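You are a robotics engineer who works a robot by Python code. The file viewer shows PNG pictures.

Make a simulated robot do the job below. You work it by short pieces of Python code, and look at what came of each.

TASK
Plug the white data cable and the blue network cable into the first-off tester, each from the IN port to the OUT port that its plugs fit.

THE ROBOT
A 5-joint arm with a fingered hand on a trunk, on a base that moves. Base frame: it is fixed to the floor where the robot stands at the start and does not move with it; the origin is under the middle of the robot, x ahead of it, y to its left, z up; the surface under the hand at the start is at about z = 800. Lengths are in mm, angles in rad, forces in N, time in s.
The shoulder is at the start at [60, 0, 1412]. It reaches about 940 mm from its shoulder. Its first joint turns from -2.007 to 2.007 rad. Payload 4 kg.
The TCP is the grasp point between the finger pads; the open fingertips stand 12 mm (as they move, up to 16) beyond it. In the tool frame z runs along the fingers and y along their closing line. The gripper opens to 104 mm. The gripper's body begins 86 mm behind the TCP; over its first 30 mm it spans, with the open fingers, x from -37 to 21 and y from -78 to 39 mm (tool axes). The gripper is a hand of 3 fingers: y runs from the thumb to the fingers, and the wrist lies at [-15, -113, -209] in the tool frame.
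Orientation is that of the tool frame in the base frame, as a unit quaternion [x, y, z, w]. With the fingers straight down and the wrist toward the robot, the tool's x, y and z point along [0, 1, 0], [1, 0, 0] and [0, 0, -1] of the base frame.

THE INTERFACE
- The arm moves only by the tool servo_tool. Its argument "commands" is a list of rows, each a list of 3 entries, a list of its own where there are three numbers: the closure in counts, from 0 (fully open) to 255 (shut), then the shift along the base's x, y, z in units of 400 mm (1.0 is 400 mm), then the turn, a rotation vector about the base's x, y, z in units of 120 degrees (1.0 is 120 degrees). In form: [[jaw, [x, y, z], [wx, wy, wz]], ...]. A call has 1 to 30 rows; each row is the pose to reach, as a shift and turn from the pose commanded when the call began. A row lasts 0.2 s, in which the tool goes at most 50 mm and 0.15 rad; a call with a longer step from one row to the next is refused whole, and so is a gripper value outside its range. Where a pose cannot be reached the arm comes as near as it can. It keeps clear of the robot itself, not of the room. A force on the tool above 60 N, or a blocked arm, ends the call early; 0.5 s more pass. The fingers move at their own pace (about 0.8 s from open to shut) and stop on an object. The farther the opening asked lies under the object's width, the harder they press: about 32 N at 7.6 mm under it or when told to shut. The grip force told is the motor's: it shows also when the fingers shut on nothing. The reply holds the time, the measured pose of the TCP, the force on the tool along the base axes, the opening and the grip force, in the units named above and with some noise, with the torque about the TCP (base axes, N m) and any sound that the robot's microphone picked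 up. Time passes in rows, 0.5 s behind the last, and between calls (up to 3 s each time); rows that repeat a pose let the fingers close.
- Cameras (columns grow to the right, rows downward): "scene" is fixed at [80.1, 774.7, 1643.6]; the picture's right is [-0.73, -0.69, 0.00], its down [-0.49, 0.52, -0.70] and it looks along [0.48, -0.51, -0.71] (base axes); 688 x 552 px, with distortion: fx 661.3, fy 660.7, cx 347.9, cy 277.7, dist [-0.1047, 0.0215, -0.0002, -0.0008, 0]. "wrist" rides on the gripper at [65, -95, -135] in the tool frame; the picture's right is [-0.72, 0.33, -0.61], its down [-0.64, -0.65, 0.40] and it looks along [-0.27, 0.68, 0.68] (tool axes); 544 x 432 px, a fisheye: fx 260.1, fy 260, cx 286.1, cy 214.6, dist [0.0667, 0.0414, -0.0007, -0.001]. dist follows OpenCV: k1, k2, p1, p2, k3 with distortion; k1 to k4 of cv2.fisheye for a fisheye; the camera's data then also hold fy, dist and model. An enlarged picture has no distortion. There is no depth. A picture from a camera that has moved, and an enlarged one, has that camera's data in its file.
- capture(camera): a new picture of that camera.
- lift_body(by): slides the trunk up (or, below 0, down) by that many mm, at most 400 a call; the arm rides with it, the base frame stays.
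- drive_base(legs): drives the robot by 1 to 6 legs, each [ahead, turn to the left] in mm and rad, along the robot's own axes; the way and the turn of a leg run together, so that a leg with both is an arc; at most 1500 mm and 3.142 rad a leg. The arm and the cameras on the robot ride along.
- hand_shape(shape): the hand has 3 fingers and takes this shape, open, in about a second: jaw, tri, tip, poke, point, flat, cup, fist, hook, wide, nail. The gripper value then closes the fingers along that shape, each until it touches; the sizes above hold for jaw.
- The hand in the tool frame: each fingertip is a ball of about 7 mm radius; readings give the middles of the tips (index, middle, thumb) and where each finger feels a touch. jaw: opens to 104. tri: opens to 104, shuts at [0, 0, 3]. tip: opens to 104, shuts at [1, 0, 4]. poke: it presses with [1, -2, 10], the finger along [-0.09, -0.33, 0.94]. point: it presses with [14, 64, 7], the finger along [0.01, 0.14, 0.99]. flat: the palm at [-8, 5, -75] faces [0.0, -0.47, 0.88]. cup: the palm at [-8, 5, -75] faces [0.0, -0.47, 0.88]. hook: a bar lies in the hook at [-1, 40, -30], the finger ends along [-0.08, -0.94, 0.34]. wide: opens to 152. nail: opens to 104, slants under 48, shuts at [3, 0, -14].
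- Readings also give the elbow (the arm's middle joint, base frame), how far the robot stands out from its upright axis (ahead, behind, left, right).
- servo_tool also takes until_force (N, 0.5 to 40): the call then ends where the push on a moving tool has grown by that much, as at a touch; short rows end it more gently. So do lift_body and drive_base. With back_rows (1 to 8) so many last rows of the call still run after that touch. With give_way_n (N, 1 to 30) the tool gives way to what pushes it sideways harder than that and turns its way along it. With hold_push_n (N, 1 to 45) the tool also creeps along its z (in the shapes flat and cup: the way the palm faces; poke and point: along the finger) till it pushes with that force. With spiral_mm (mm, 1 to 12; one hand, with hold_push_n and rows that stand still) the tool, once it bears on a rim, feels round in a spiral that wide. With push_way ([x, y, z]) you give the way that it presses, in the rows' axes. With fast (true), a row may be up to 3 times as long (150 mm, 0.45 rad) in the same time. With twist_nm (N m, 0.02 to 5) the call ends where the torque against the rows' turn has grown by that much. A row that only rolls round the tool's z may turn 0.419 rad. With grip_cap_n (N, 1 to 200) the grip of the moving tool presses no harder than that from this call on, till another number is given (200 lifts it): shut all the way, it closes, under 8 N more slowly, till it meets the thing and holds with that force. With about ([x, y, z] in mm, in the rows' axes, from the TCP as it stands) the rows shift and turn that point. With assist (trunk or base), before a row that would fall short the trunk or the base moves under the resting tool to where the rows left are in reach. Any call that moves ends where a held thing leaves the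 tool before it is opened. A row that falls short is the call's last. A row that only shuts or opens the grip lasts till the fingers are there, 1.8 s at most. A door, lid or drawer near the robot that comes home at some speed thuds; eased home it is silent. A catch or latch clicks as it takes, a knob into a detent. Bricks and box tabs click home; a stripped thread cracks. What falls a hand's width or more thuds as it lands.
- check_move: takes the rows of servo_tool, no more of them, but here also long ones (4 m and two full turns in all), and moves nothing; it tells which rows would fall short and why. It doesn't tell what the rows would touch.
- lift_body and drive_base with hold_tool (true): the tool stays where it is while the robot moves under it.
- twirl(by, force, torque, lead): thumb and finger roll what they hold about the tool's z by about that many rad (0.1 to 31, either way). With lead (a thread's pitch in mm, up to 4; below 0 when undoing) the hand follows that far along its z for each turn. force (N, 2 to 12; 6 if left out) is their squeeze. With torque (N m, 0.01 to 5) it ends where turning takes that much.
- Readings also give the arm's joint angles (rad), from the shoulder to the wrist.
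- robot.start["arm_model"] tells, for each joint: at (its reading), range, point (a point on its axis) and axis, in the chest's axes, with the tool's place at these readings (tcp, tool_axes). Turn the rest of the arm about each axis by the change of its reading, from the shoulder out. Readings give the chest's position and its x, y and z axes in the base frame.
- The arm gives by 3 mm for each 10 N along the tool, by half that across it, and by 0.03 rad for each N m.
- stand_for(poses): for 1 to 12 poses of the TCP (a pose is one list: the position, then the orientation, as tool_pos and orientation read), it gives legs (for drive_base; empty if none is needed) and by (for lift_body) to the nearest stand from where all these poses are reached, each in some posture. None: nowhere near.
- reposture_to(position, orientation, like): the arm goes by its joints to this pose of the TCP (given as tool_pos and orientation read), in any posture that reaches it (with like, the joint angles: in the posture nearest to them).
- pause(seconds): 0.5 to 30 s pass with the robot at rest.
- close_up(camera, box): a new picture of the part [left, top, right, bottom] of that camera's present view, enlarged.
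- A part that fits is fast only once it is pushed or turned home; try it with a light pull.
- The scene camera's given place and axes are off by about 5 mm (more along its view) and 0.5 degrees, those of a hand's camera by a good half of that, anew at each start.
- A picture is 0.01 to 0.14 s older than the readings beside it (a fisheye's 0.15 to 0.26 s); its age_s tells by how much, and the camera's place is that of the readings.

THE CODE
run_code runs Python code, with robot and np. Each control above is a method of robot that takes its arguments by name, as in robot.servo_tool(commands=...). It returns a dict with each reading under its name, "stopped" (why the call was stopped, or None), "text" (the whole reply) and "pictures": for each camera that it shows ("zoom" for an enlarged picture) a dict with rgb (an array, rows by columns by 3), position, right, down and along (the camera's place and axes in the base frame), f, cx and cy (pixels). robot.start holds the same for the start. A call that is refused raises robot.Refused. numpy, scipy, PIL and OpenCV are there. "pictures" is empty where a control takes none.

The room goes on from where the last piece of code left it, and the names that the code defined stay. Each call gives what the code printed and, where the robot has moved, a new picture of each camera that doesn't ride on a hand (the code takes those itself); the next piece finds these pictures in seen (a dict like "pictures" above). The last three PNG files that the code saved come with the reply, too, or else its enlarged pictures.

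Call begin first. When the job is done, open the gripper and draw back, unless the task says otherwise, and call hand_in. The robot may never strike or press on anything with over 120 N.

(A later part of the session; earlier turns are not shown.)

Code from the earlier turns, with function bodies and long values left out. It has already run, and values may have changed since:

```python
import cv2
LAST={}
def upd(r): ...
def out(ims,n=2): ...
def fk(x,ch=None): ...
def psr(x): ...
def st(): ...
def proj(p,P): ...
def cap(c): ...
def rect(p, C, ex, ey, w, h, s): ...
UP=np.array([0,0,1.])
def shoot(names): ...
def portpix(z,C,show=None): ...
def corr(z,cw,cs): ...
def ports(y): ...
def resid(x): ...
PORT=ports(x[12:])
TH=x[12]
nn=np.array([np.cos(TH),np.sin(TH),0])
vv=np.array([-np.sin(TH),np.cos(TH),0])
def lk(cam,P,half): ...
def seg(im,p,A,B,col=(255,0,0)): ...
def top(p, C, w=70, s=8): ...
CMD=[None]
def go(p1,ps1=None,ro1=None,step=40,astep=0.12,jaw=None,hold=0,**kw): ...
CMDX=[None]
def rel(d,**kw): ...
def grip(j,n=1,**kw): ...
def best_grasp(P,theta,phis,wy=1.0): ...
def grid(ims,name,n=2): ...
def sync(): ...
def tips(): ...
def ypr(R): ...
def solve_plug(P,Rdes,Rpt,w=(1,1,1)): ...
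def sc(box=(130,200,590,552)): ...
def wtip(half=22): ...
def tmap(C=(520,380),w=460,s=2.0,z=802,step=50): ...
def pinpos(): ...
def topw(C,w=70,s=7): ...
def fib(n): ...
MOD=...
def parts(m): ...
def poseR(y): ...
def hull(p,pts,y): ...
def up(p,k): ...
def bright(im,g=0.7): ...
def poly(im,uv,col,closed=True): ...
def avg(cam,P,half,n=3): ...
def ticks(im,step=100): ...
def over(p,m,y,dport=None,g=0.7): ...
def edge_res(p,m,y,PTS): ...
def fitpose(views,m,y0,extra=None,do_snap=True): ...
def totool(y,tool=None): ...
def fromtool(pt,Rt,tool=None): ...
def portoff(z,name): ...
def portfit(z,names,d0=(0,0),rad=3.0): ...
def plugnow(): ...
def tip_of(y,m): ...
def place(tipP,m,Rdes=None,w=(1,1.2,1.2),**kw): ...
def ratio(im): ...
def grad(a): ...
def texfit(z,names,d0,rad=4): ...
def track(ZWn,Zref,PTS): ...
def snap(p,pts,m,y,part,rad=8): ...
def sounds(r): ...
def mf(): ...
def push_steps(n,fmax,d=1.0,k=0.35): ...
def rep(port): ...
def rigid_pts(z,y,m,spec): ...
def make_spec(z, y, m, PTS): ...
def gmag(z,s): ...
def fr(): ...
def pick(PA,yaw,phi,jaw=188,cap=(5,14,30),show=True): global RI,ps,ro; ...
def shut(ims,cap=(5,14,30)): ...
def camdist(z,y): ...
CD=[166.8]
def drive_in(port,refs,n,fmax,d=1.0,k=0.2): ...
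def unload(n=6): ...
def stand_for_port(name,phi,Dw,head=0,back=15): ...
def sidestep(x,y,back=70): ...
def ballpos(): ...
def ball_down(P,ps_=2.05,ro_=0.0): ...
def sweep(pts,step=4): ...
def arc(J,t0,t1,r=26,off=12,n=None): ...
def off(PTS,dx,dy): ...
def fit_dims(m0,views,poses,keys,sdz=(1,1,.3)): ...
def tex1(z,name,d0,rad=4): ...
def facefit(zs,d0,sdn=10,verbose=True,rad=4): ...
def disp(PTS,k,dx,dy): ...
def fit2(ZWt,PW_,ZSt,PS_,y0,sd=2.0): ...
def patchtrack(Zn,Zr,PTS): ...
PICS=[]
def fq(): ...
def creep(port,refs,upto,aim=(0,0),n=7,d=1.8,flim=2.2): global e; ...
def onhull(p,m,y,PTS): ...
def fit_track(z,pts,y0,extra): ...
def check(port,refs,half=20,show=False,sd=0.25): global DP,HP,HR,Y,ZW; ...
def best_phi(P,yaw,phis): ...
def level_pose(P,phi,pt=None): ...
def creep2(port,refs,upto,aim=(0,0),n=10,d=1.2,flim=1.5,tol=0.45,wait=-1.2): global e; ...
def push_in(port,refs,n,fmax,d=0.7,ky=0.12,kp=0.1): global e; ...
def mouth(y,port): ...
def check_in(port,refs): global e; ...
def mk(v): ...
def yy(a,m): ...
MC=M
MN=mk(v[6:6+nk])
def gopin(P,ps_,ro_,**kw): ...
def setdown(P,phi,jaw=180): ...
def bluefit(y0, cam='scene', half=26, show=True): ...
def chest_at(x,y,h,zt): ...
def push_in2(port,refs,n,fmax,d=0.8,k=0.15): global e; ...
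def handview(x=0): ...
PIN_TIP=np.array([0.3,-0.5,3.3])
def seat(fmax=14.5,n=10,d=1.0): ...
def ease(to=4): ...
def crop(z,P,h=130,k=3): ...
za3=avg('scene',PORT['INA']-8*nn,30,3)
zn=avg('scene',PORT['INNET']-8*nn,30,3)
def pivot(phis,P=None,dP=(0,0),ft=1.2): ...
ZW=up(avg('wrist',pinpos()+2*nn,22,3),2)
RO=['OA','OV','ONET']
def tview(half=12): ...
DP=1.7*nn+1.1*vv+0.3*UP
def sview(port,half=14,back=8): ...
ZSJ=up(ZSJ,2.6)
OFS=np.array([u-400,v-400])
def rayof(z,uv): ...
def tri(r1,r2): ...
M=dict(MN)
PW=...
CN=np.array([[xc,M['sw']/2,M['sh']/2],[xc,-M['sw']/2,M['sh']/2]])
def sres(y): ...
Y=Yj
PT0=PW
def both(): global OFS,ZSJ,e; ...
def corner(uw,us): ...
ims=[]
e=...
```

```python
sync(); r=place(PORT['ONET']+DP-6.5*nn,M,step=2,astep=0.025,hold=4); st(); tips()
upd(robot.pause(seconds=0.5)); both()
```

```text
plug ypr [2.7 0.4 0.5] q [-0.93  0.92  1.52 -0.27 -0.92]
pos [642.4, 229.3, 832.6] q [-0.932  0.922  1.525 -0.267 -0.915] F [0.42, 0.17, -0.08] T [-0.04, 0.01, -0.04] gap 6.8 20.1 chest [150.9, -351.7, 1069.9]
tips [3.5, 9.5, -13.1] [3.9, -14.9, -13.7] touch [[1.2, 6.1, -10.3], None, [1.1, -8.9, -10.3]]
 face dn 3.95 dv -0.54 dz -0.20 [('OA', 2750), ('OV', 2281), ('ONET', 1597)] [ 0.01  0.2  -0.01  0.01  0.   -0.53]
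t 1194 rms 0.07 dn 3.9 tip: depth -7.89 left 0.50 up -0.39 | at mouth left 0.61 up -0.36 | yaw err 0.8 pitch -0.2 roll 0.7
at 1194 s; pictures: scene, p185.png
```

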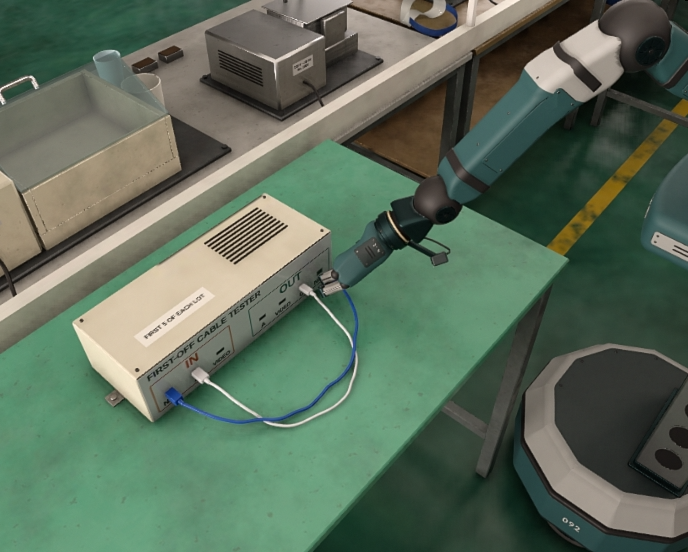

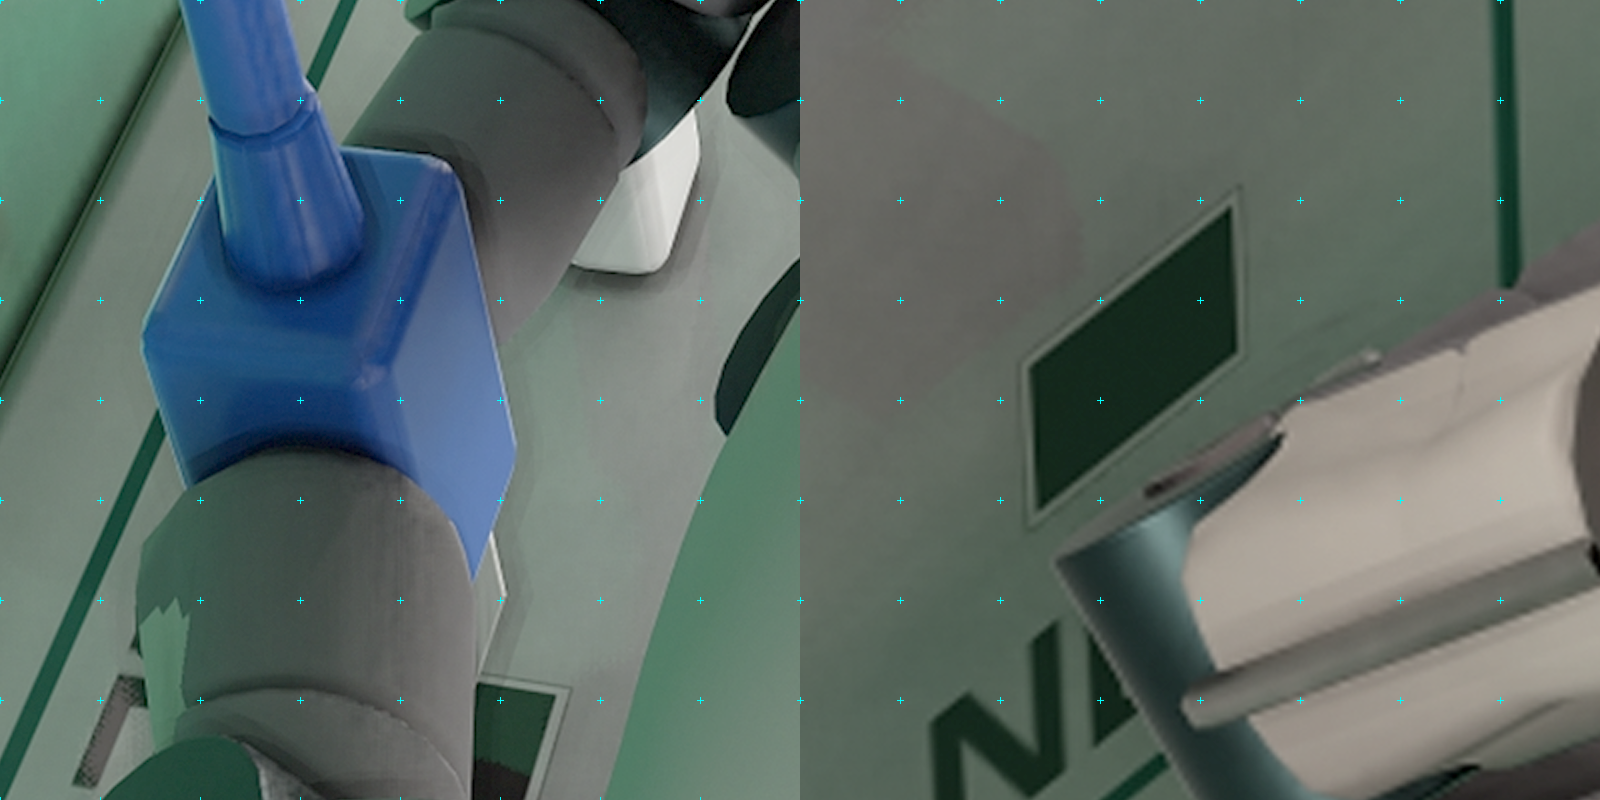

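```python
yt=Y-np.r_[DP,0,0,0]; print('scene corners model',(proj(ZSJ,CN@poseR(yt).T+yt[:3])-OFS).round(0),'seen right',(572,352))
print('wrist shell corner model',(proj(ZW,CN[:1]@poseR(Y).T+Y[:3])-[100,200]).round(0),'seen',(507,596))
print('wrist port corner model',(proj(ZW,PORT['ONET']+DP+6.6*vv+4.6*UP)-[100,200]).round(0),'seen',(557,697), 'px/mm',ZW['f']/185)
u,v=OFS+400
out([over(ZW,M,Y,DP)[200:1000,100:900],over(ZSJ,M,yt,0*DP,0.8)[v-400:v+400,u-400:u+400]],2)
```

```text
scene corners model [[396. 481.]
 [576. 336.]] seen right (572, 352)
wrist shell corner model [[508. 593.]] seen (507, 596)
wrist port corner model [[547. 693.]] seen (557, 697) px/mm 17.18162162162162
at 1194 s; pictures: p186.png
```

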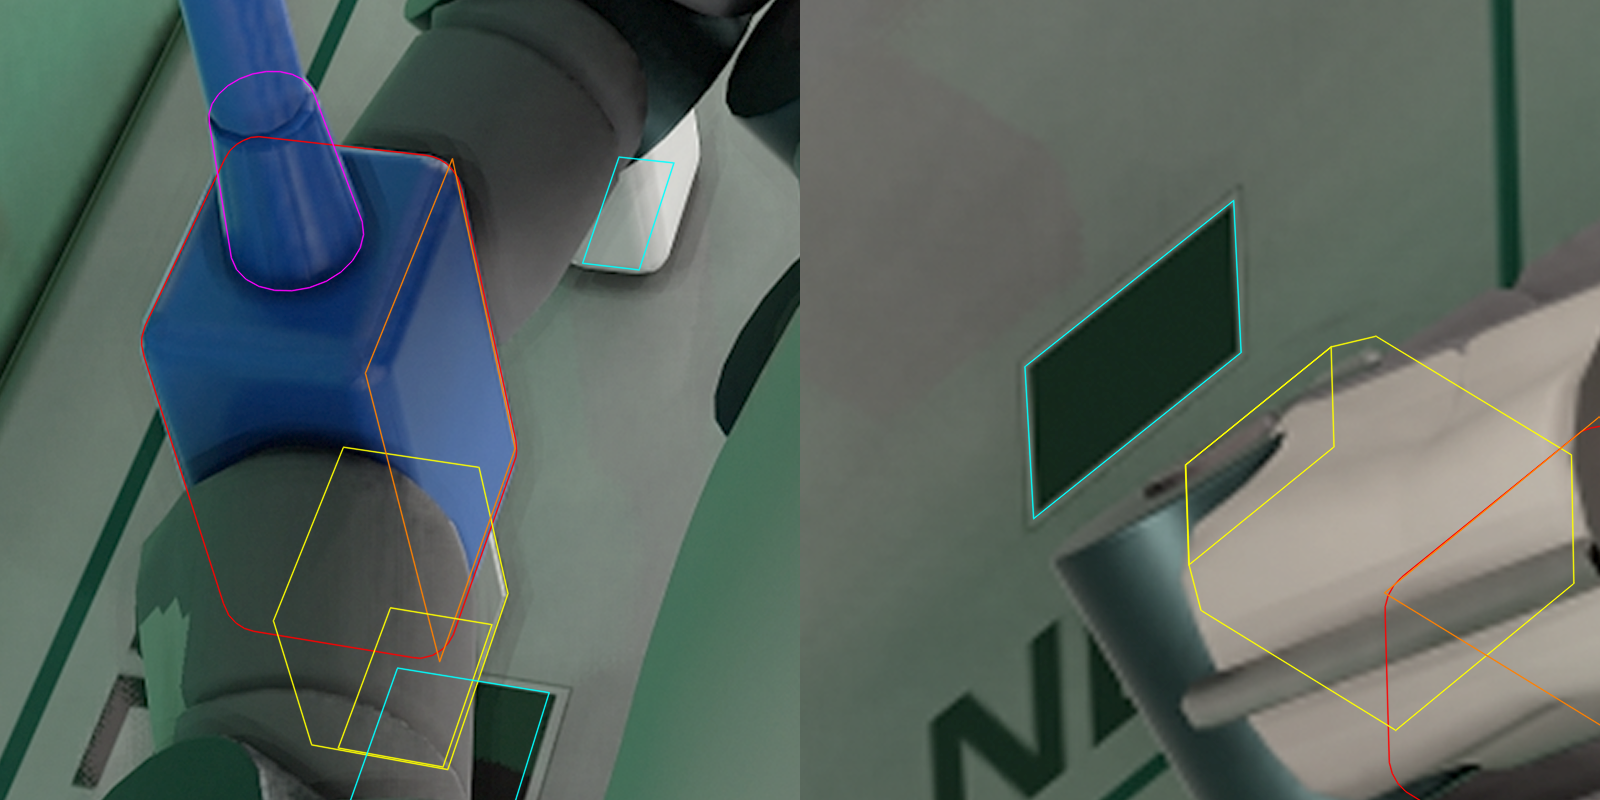

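```python
creep2('ONET',RO,3.0,aim=(-0.1,0.6),n=10,d=1.6,flim=2.0,tol=0.8,wait=-1.5); tips()
out([over(ZW,M,Y,DP)[100:1050,100:1000]],1)
```

```text
F along 0.0 left 0.1 up -0.1 [643.5, 230.1, 834.8] []
t 1196 rms 0.08 dn 3.2 tip: depth -6.08 left -0.30 up 0.50 | at mouth left -0.54 up 0.49 | yaw err -2.2 pitch 0.1 roll 4.5
  F along -0.4 left 0.4 up 0.2 [646.1, 229.2, 834.4] []
t 1197 rms 0.08 dn 2.5 tip: depth -4.07 left -0.77 up -0.29 | at mouth left -0.93 up -0.29 | yaw err -2.3 pitch -0.0 roll 4.6
  F along -0.3 left 0.3 up 0.3 [647.5, 228.1, 834.4] []
t 1198 rms 0.10 dn 3.1 tip: depth -2.10 left -0.09 up 0.15 | at mouth left -0.16 up 0.16 | yaw err -1.9 pitch -0.3 roll 4.1
  F along -0.4 left 0.3 up -0.1 [649.0, 229.2, 835.8] []
t 1203 rms 0.12 dn 2.4 tip: depth -0.88 left 0.07 up 2.23 | at mouth left 0.07 up 2.27 | yaw err -0.5 pitch -2.4 roll 2.6
  F along -0.0 left 0.3 up -0.1 [650.2, 229.3, 833.3] []
t 1204 rms 0.08 dn 2.7 tip: depth -1.07 left 0.11 up 0.33 | at mouth left 0.11 up 0.38 | yaw err -0.0 pitch -2.3 roll 2.8
  F along -0.1 left 0.1 up -0.1 [649.7, 228.4, 834.4] []
t 1206 rms 0.11 dn 2.4 tip: depth 0.06 left -0.67 up 0.96 | at mouth left -0.67 up 0.96 | yaw err -0.7 pitch -2.8 roll 2.4
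  F along 0.5 left -0.2 up 0.1 [652.6, 229.9, 833.8] []
t 1207 rms 0.13 dn 1.5 tip: depth 2.01 left 0.57 up 0.42 | at mouth left 0.57 up 0.33 | yaw err -0.0 pitch -2.7 roll 2.1
  F along 2.3 left -1.6 up -0.5 [652.9, 230.0, 834.2] []
t 1208 rms 0.14 dn 3.1 tip: depth 2.23 left 0.20 up 0.43 | at mouth left 0.24 up 0.36 | yaw err -1.0 pitch -1.7 roll 4.7
tips [3.5, 9.5, -13.1] [3.6, -14.8, -14.4] touch [[2.1, 6.1, -9.4], None, [1.2, -9.2, -9.4]]
at 1208 s; pictures: scene, p187.png
```

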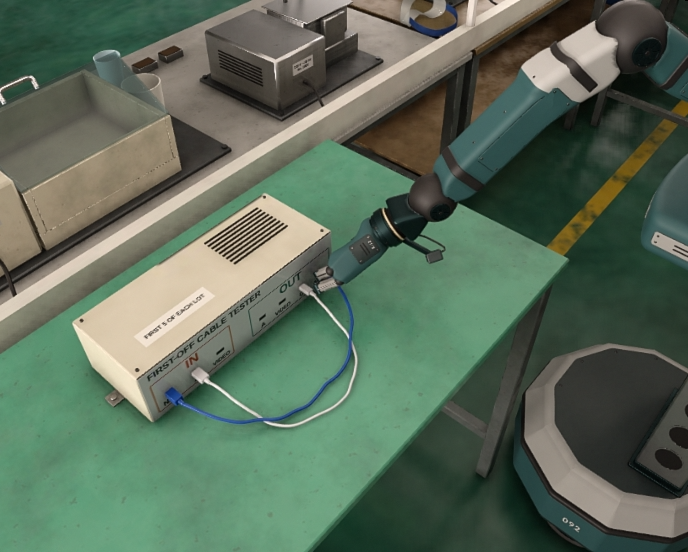

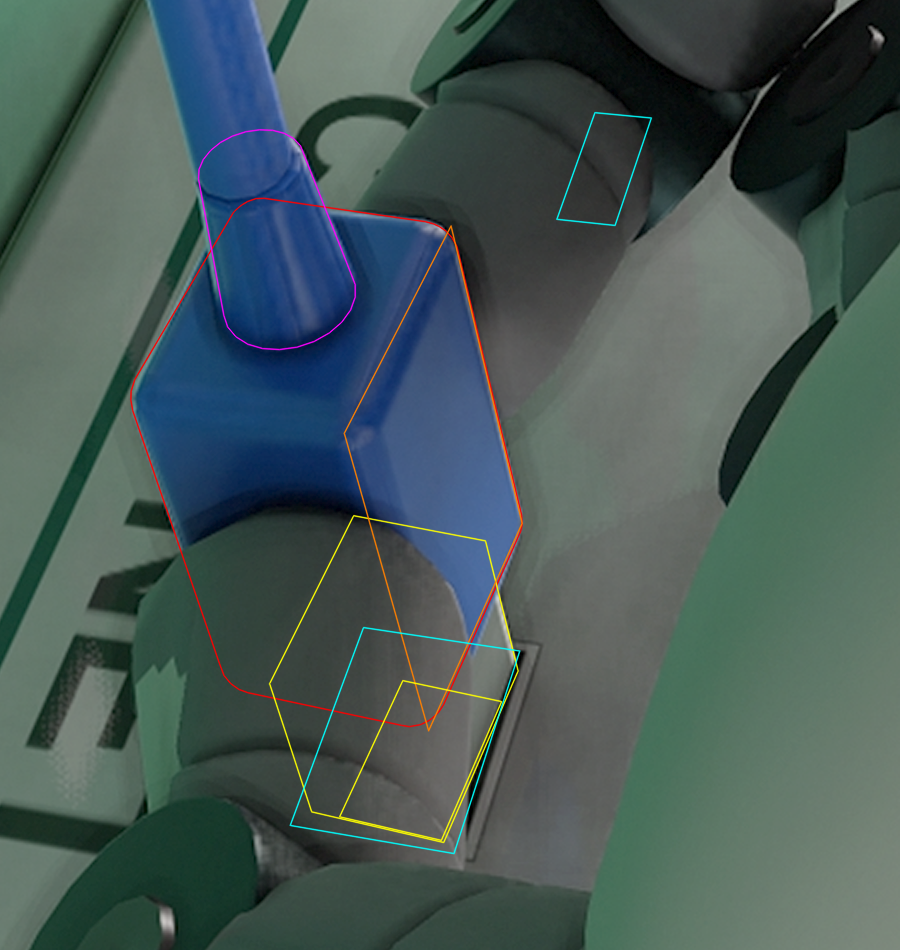

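```python
PT0={k:v for k,v in PT0.items() if k!='shell'}
push_in2('ONET',RO,6,8,d=1.1,k=0.25)
```

```text
F along 4.7 left -0.6 up -0.3 [653.1, 229.3, 833.8] 20.2 [[2.4, 5.2, -10.8], None, [0.9, -8.5, -9.2]]
t 1210 rms 0.10 dn 2.0 tip: depth 3.05 left -0.53 up 0.95 | at mouth left -0.42 up 0.78 | yaw err -2.1 pitch -3.2 roll 2.3
     -> true depth 3.59 (of 12.9), up 0.55
F along 2.1 left 0.3 up -0.1 [654.3, 229.9, 833.0] 19.6 [[1.6, 5.8, -10.1], None, [0.5, -9.8, -8.2]]
t 1211 rms 0.10 dn 2.5 tip: depth 5.86 left -0.30 up 0.85 | at mouth left -0.03 up 0.57 | yaw err -2.6 pitch -2.7 roll 2.4
     -> true depth 5.90 (of 12.9), up 0.55
F along 5.8 left 1.2 up -0.2 [656.2, 229.9, 833.5] 20.1 [[1.3, 6.1, -9.7], None, [0.7, -8.3, -9.5]]
t 1213 rms 0.08 dn 3.0 tip: depth 6.68 left -0.29 up 0.78 | at mouth left 0.01 up 0.54 | yaw err -2.5 pitch -2.0 roll 1.9
     -> true depth 6.67 (of 12.9), up 0.54
F along 6.0 left -1.5 up -0.6 [656.7, 230.3, 834.6] 19.8 [[2.7, 5.9, -9.9], None, [1.0, -8.7, -9.1]]
t 1214 rms 0.08 dn 2.4 tip: depth 7.36 left -0.01 up 0.70 | at mouth left 0.36 up 0.57 | yaw err -2.8 pitch -1.1 roll 1.9
     -> true depth 6.90 (of 12.9), up 0.77
F along 6.1 left 0.8 up -0.2 [657.0, 230.2, 834.5] 20.2 [[1.4, 5.6, -9.2], None, [0.9, -8.8, -9.2]]
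t 1216 rms 0.07 dn 2.4 tip: depth 7.36 left -0.25 up 0.82 | at mouth left 0.08 up 0.68 | yaw err -2.6 pitch -1.1 roll 2.2
     -> true depth 7.25 (of 12.9), up 0.73
F along 8.5 left 0.2 up 1.1 [658.3, 230.4, 834.2] 19.6 [[2.1, 6.2, -10.1], None, [1.5, -9.1, -9.2]]
t 1217 rms 0.08 dn 3.1 tip: depth 7.25 left -0.70 up 0.99 | at mouth left -0.29 up 0.75 | yaw err -3.2 pitch -1.8 roll 1.7
     -> true depth 7.63 (of 12.9), up 0.59
at 1217 s; pictures: scene, p188.png
```

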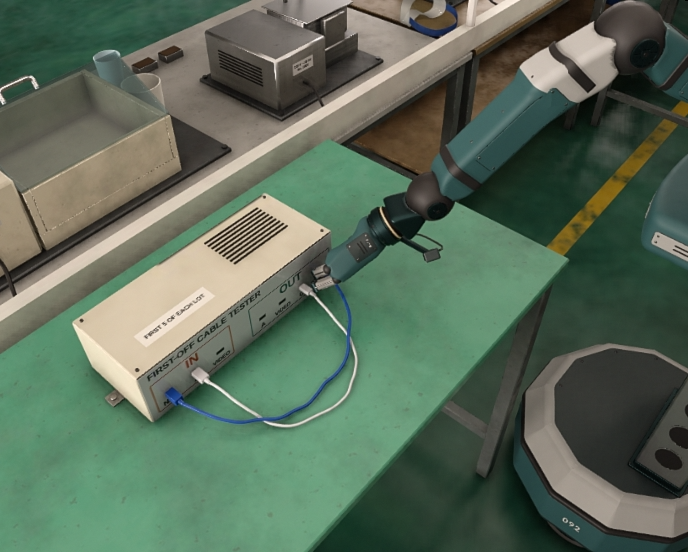

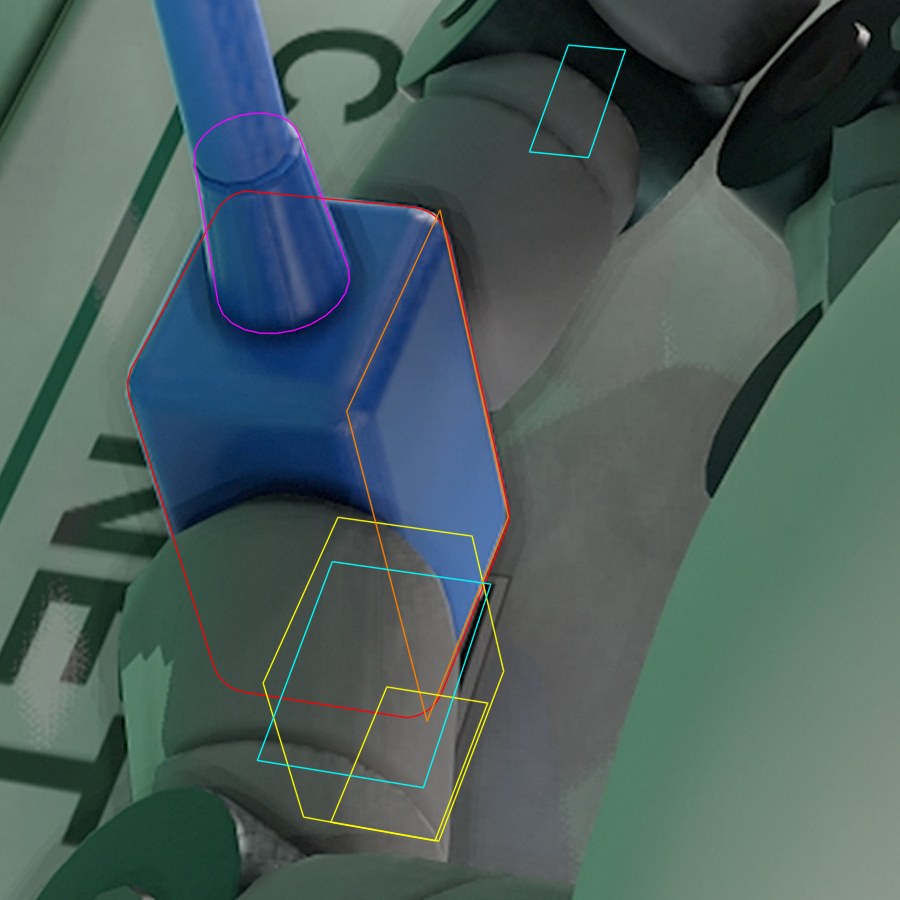

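```python
r=grip(255,2,grip_cap_n=29); fr()
push_in2('ONET',RO,10,17.5,d=1.0,k=0.15)
zs=up(avg('scene',PORT['ONET']-20*nn+25*vv,45,1),1.3); out([zs['rgb']],1)
```

```text
F along 8.2 left 0.3 up 0.4 pos [658.2, 230.5, 833.8] grip 7.2 29.6 [3.1, 11.5, -13.5] [3.0, -13.7, -13.7]
F along 9.6 left 2.0 up -0.6 [658.4, 230.4, 833.9] 29.3 [[-0.3, 6.0, -9.1], None, [0.2, -9.4, -8.7]]
t 1220 rms 0.09 dn 3.1 tip: depth 7.95 left -0.37 up 0.82 | at mouth left 0.02 up 0.66 | yaw err -2.8 pitch -1.1 roll 2.7
     -> true depth 7.91 (of 12.9), up 0.68
F along 13.4 left 2.3 up 0.0 [658.6, 230.4, 833.7] 29.0 [[0.5, 6.0, -9.5], None, [1.2, -9.3, -9.7]]
t 1222 rms 0.09 dn 1.9 tip: depth 8.61 left -0.43 up 0.73 | at mouth left 0.06 up 0.61 | yaw err -3.2 pitch -0.8 roll 2.8
     -> true depth 8.54 (of 12.9), up 0.64
F along 11.0 left -0.1 up -0.1 [660.2, 228.4, 834.4] 29.0 [[-0.2, 5.5, -8.9], None, [1.3, -9.4, -8.9]]
t 1224 rms 0.10 dn 2.6 tip: depth 11.15 left -0.24 up 0.60 | at mouth left 0.24 up 0.48 | yaw err -2.5 pitch -0.6 roll 2.4
     -> true depth 10.84 (of 12.9), up 0.61
F along 11.6 left 0.6 up 1.4 [660.6, 228.4, 834.3] 28.8 [[0.7, 6.3, -9.2], None, [-0.1, -9.0, -7.9]]
t 1226 rms 0.07 dn 2.6 tip: depth 11.34 left -0.28 up 0.66 | at mouth left 0.16 up 0.53 | yaw err -2.2 pitch -0.7 roll 2.3
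     -> true depth 11.13 (of 12.9), up 0.62
F along 9.1 left 0.7 up -0.1 [662.8, 228.8, 834.0] 29.5 [[0.5, 5.7, -9.2], None, [-0.3, -9.3, -8.7]]
t 1228 rms 0.07 dn 2.2 tip: depth 12.59 left -0.62 up 0.61 | at mouth left -0.22 up 0.46 | yaw err -1.8 pitch -0.6 roll 2.7
     -> true depth 12.88 (of 12.9), up 0.34
SOUND ['heard: snap']
at 1228 s; pictures: scene, p189.png, p190.png
```

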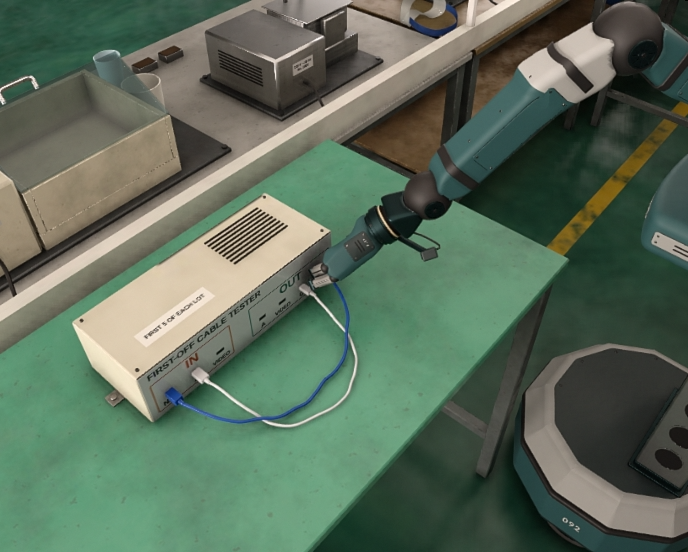

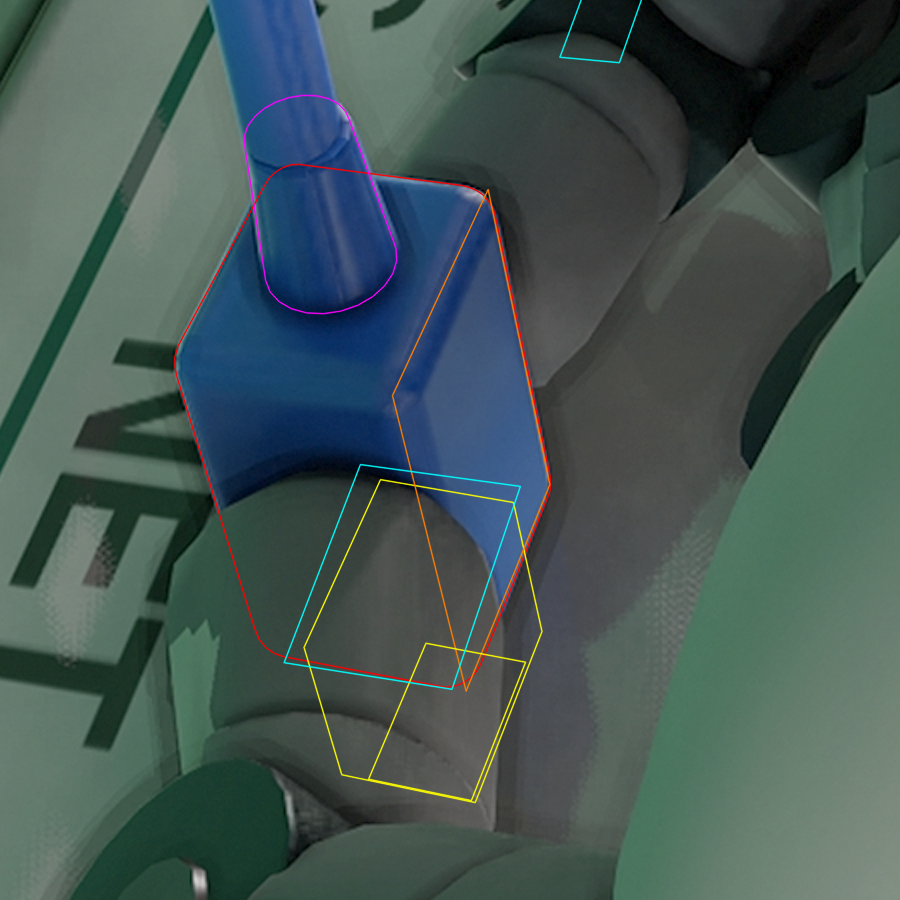

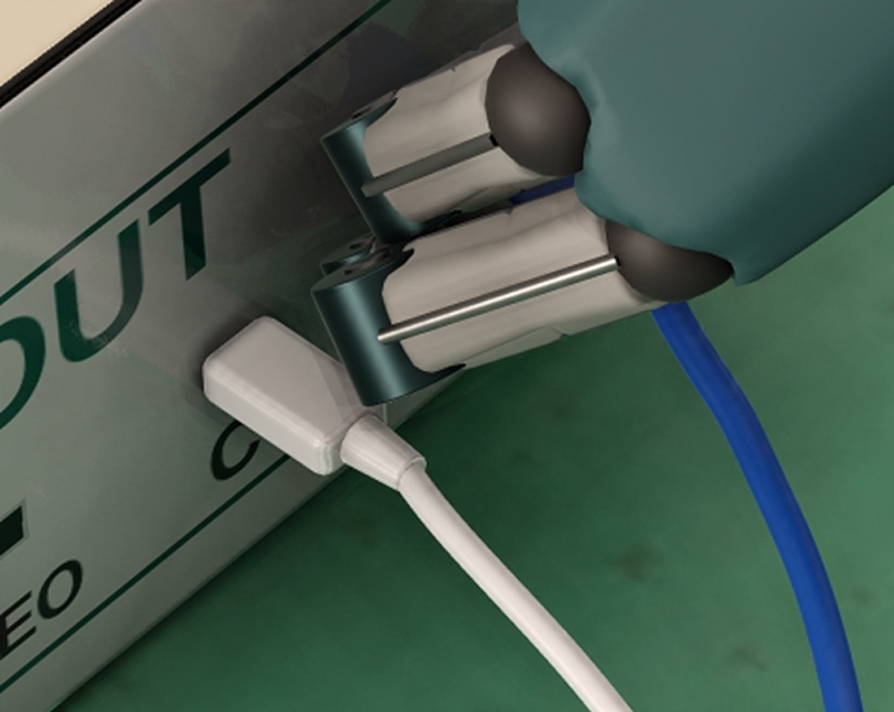

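```python
push_in2('ONET',RO,3,13.5,d=1.0)
ease(4); e=check_in('ONET',RO)
r=grip(208,3); st(); tips()
r=rel(-2*nn+10*UP,step=2.5,hold=2); st(); tips()
r=rel(-8*nn+18*UP,step=5); r=rel(-30*nn+50*UP,step=12,hold=2); st()
zw=lk('wrist',PORT['ONET']-8*nn+20*vv,50)
r=rel([-60,-90,90],step=30,hold=2)
ZF={k:avg('scene',PORT[k]-8*nn,30,3) for k in ['INNET','INA','OC','ONET']}
out([bright(up(zw,1.5)['rgb'],0.7)],1)
out([ZF[k]['rgb'] for k in ZF],2)
```

```text
F along 10.6 left -1.3 up -0.4 [663.0, 228.9, 834.1] 29.0 [[0.2, 5.6, -8.9], None, [0.1, -9.2, -8.6]]
t 1229 rms 0.08 dn 2.2 tip: depth 12.99 left -0.52 up 0.55 | at mouth left -0.06 up 0.39 | yaw err -2.0 pitch -0.7 roll 2.9
     -> true depth 13.08 (of 12.9), up 0.36
F along 15.0 left -0.9 up -2.1 [663.3, 228.8, 834.2] 29.1 [[-0.1, 5.8, -7.6], None, [1.0, -8.4, -9.3]]
t 1231 rms 0.08 dn 2.6 tip: depth 13.54 left -0.09 up 0.61 | at mouth left 0.29 up 0.58 | yaw err -1.6 pitch -0.1 roll 2.7
     -> true depth 13.16 (of 12.9), up 0.74
F along 11.7 left -1.9 up 1.2 pos [663.2, 228.9, 834.1] grip 7.1 28.7 [2.4, 9.8, -12.7] [3.1, -14.9, -14.0]
F along 8.7 left -0.5 up -0.8 pos [663.1, 228.8, 834.1] grip 7.0 29.1 [2.4, 9.8, -12.7] [3.1, -14.9, -14.0]
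F along 5.1 left -0.4 up -0.4 pos [663.0, 228.8, 834.1] grip 7.0 28.6 [2.4, 9.8, -12.7] [3.1, -14.9, -14.0]
F along 2.1 left 0.1 up -0.6 pos [662.9, 228.7, 834.0] grip 7.2 29.3 [2.4, 9.8, -12.7] [3.1, -14.9, -14.0]
t 1236 rms 0.06 dn 1.7 tip: depth 13.35 left 0.12 up 0.58 | at mouth left 0.17 up 0.50 | yaw err -0.2 pitch -0.3 roll 2.3
     -> true depth 13.12 (of 12.9), up 0.60
pos [662.5, 229.2, 834.3] q [-0.909  0.949  1.464 -0.234 -0.915] F [-0.49, -0.96, 0.64] T [0.05, -0.01, 0.04] gap 19.6 0.0 chest [150.2, -351.5, 1068.4]
tips [1.4, 17.6, -13.6] [2.1, -17.9, -15.1] touch [[2.8, 35.5, -14.8], None, None]
pos [659.0, 230.3, 843.4] q [-0.911  0.927  1.477 -0.223 -0.915] F [0.18, 0.08, 0.13] T [0.02, -0.01, 0.03] gap 19.3 0.2 chest [150.4, -351.2, 1068.4]
tips [1.4, 16.3, -12.7] [2.1, -17.9, -15.1] touch None
pos [622.9, 227.1, 912.1] q [-0.951  0.735  1.607 -0.162 -0.911] F [-0.13, -0.11, 0.28] T [0.04, -0.05, -0.03] gap 19.3 0.0 chest [150.3, -351.3, 1068.4]
at 1244 s; pictures: scene, p191.png, p192.png, p193.png
```

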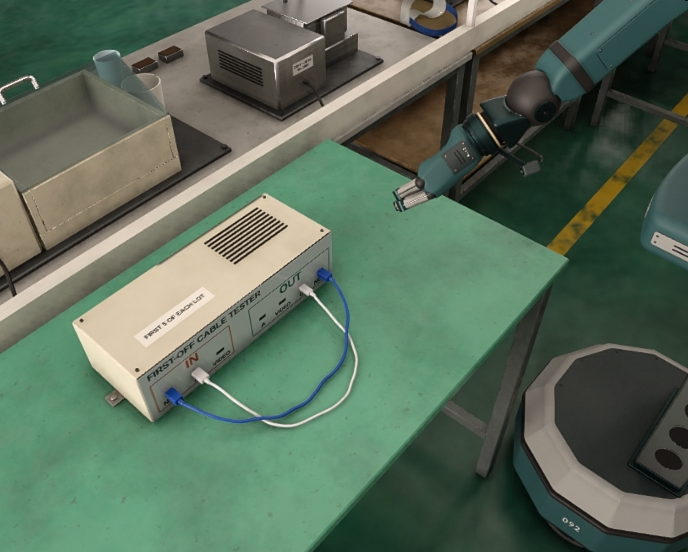

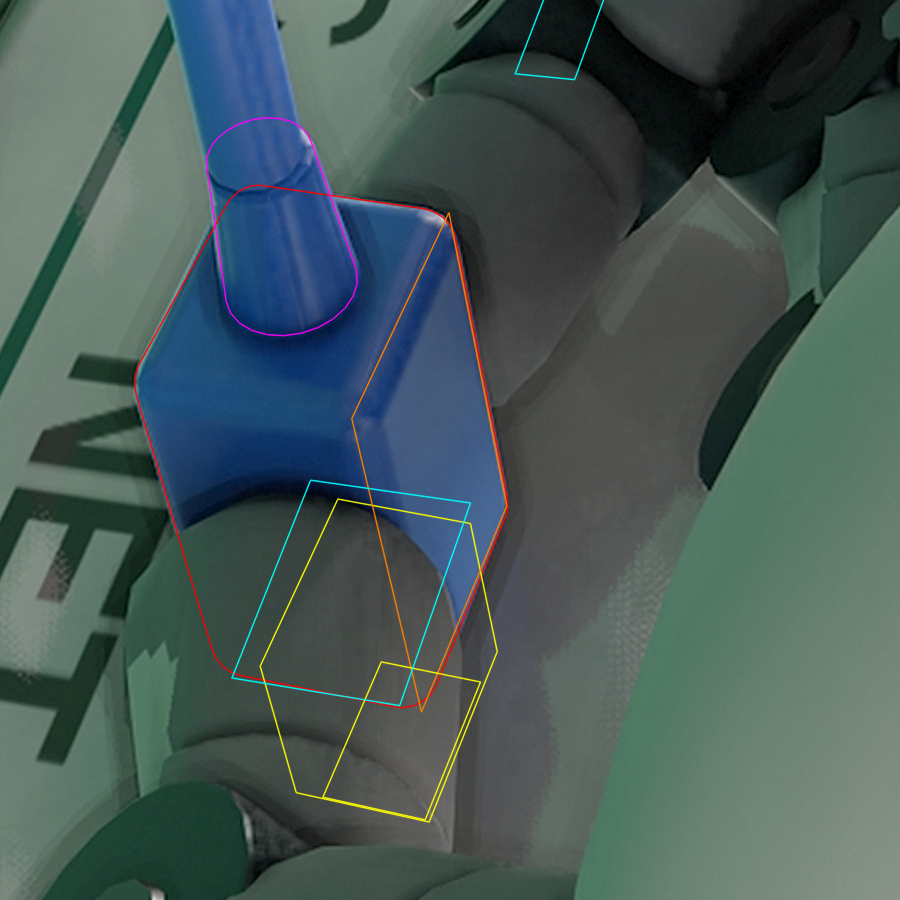

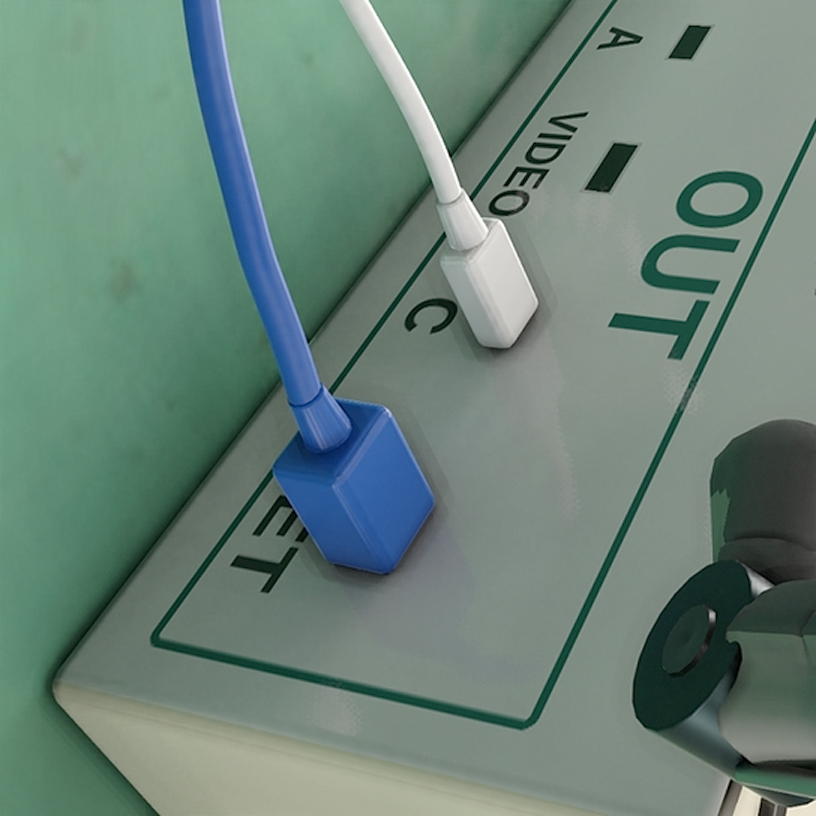

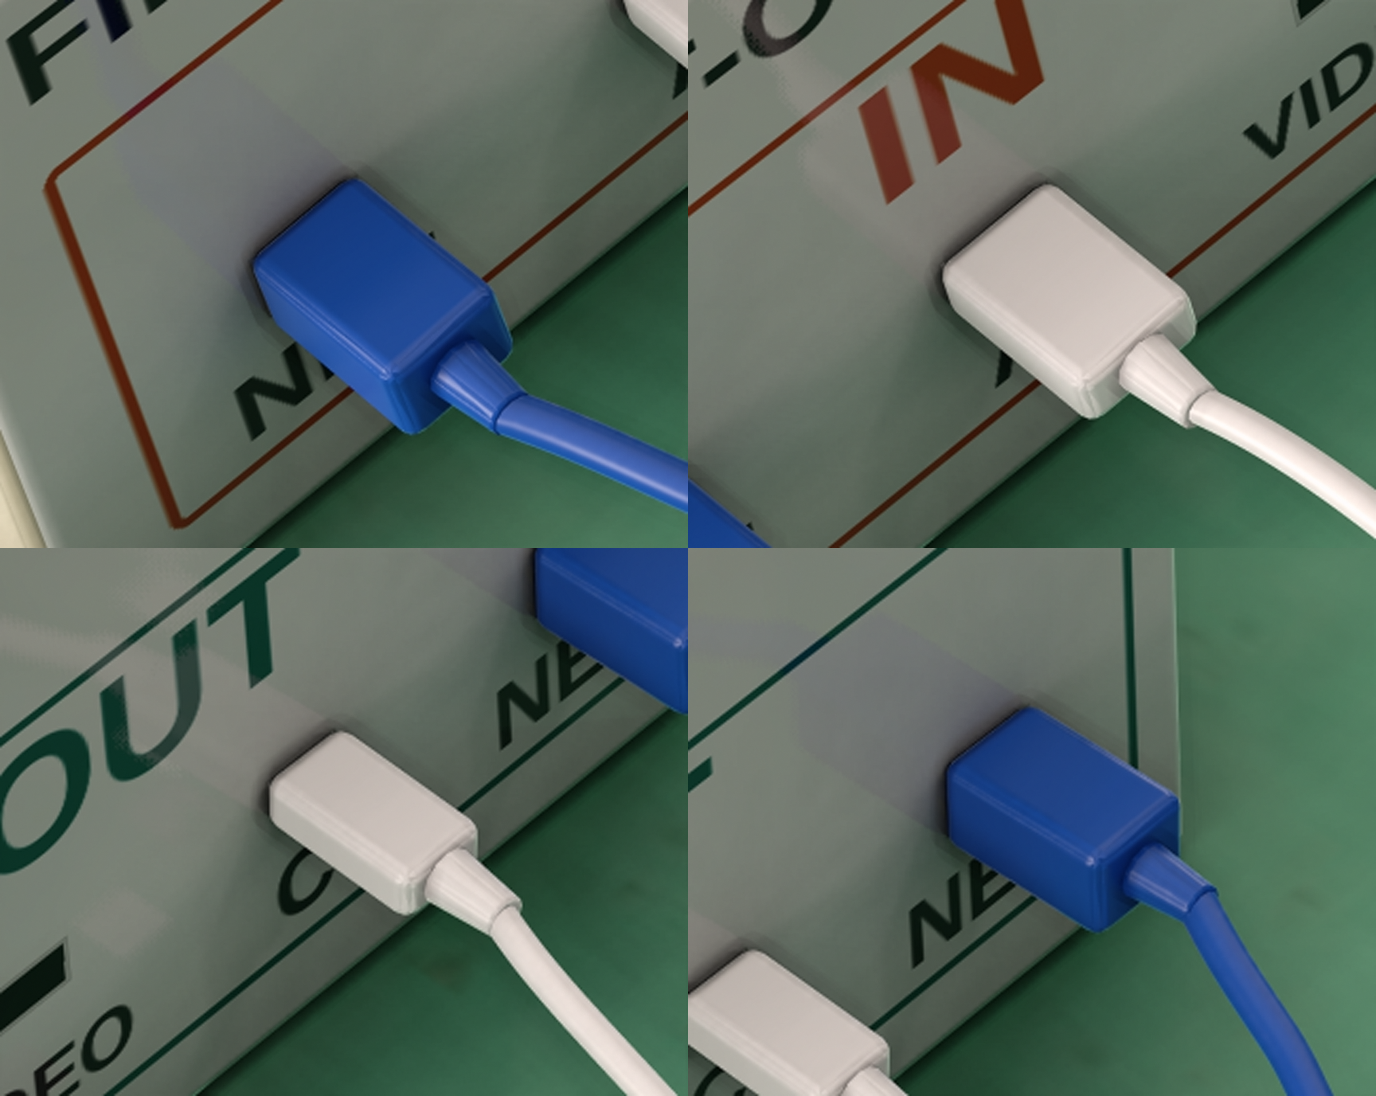

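```python
upd(robot.pause(seconds=20))
ZG={k:avg('scene',PORT[k]-8*nn,30,4) for k in ['INNET','INA','OC','ONET']}
from PIL import Image
old=np.array(Image.open('p112.png').convert('RGB')); print(old.shape, ZG['OC']['rgb'].shape)
zc_old=dict(ZG['OC']); zc_old['rgb']=old[:ZG['OC']['rgb'].shape[0],:688]
def shift(za_,zb_,P,h=22):
    u,v=proj(za_,P)[0].astype(int); g=lambda z:cv2.GaussianBlur(z['rgb'][...,2].astype(np.float32),(0,0),1.2)
    A=np.eye(2,3,dtype=np.float32); A[:,2]=[u-h,v-h]
    _,A=cv2.findTransformECC(g(za_)[v-h:v+h,u-h:u+h],g(zb_),A,cv2.MOTION_TRANSLATION,(3,100,1e-5),None,1); d=A[:,2]-[u-h,v-h]
    J=np.c_[proj(za_,P-nn)[0]-proj(za_,P)[0],proj(za_,P+vv)[0]-proj(za_,P)[0]]
    return np.linalg.solve(J,d).round(2)
for k,zo,m in [('INNET',zn,MN),('INA',za3,MOD['A']),('OC',zc_old,MC),('ONET',ZF['ONET'],MN)]:
    for nm,zb in [('now',ZG[k]),('20 s ago',ZF[k])]:
        print(k,nm,'(out,left) mm at front corners:',[shift(zo,zb,PORT[k]-1*nn+s*(m['W']/2-1)*vv+(m['H']/2)*UP).tolist() for s in (1,-1)])
out([crop(zc_old,PORT['OC']),crop(ZG['OC'],PORT['OC']),crop(ZG['INA'],PORT['INA']),crop(zn,PORT['INNET']),crop(ZG['INNET'],PORT['INNET']),crop(ZG['ONET'],PORT['ONET'])],3)
```

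```text
(548, 1376, 3) (548, 688, 3)
INNET now (out,left) mm at front corners: [[0.03, -0.2], [0.05, -0.15]]
INNET 20 s ago (out,left) mm at front corners: [[0.06, -0.19], [0.09, -0.17]]
INA now (out,left) mm at front corners: [[-0.09, -0.11], [0.1, -0.02]]
INA 20 s ago (out,left) mm at front corners: [[-0.06, -0.1], [0.12, -0.03]]
OC now (out,left) mm at front corners: [[0.34, 0.21], [0.37, 0.24]]
OC 20 s ago (out,left) mm at front corners: [[0.34, 0.17], [0.39, 0.24]]
ONET now (out,left) mm at front corners: [[-0.03, -0.01], [-0.03, 0.0]]
ONET 20 s ago (out,left) mm at front corners: [[0.0, 0.0], [0.0, 0.0]]
at 1264 s; pictures: scene, p194.png
```

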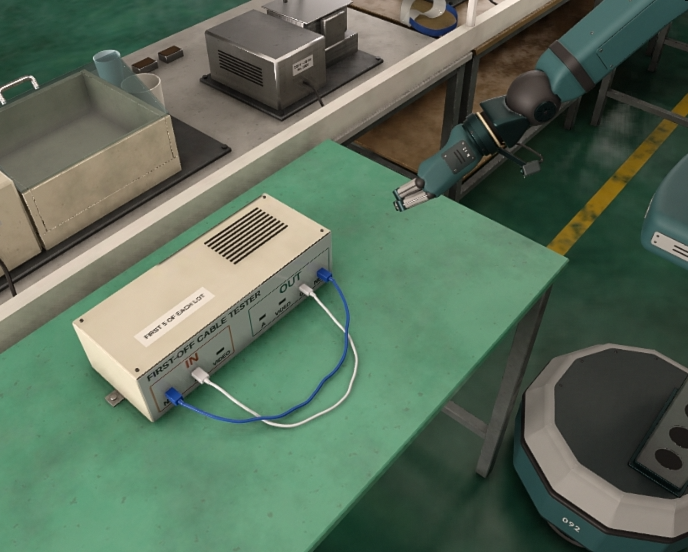

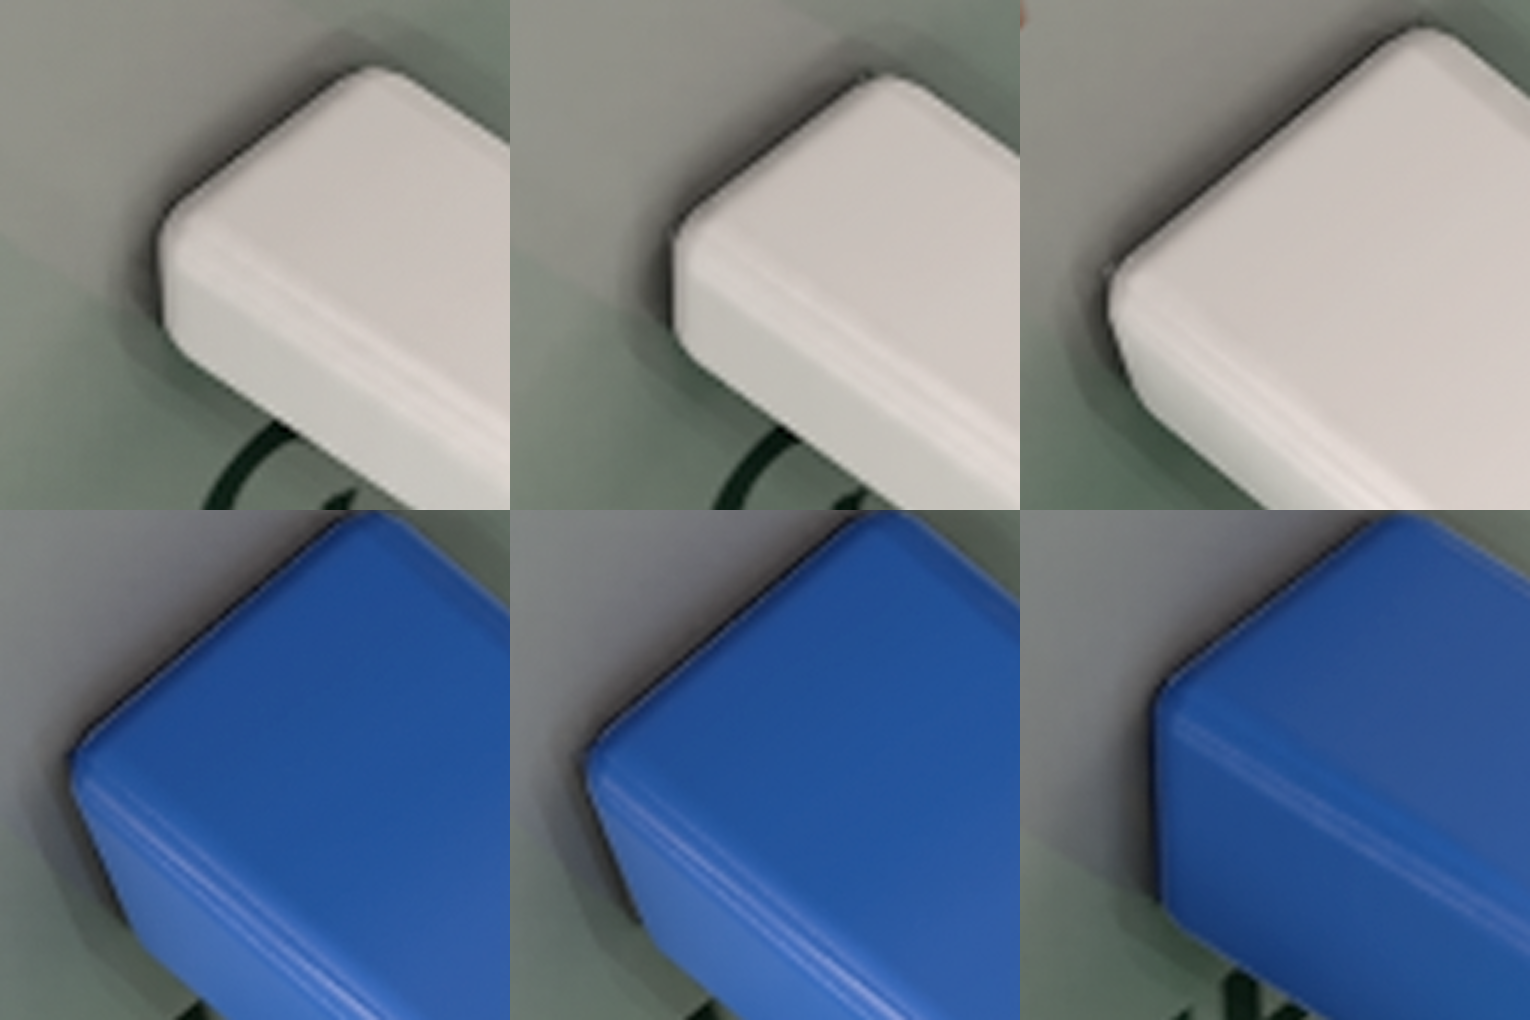

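```python
upd(robot.hand_shape(shape='tip')); PIN=PIN_TIP; CMD[0]=None; CMDX[0]=None
grip(206,6); tips()
PA=PORT['OC']+0.8*vv-14.0*nn
c_,ph,x_=best_phi(PA,np.degrees(TH),range(26,46,1)); print(c_,ph,x_.round(2)); ps,ro=psr(x_); RI=fk(x_)[1]
go(PA-RI@PIN+[-40,0,90],ps,ro,step=30)
go(PA-RI@PIN+[-10,0,32],ps,ro,step=12); sync(); go(PA-RI@PIN+[-3,0,17],ps,ro,step=5,hold=2); print(pinpos().round(1),PA.round(1))
rel(np.r_[0.7*(PA-pinpos()-[3,0,0])[:2],0],step=2,hold=2); print(pinpos().round(1))
ims=[lk('wrist',PORT['OC']-15*nn-15*vv,42)]
r=rel(PA-pinpos(),step=1.5,until_force=1.5); upd(robot.pause(seconds=0.5)); print(pinpos().round(1)); st(); tips()
ims.append(lk('wrist',PORT['OC']-15*nn-15*vv,42))
out([bright(up(i,1.5)['rgb'],0.8) for i in ims],2)
```

```text
tips [-0.9, 16.3, 4.2] [0.0, -18.7, 2.2] touch None
0.07590691598121373 33 [-0.96  1.01  1.23  0.07 -0.82]
[644.2 272.5 858.7] [647.4 272.5 840.4]
[644.3 272.6 858.4]
[647.  272.8 840.3]
pos [645.4, 273.3, 843.2] q [-0.956  1.012  1.225  0.073 -0.829] F [0.1, -0.26, 0.43] T [-0.02, 0.01, 0.03] gap 19.4 0.1 chest [150.3, -351.2, 1068.4]
tips [-0.9, 16.3, 4.2] [0.0, -18.7, 2.2] touch None
at 1276 s; pictures: scene, p195.png
```

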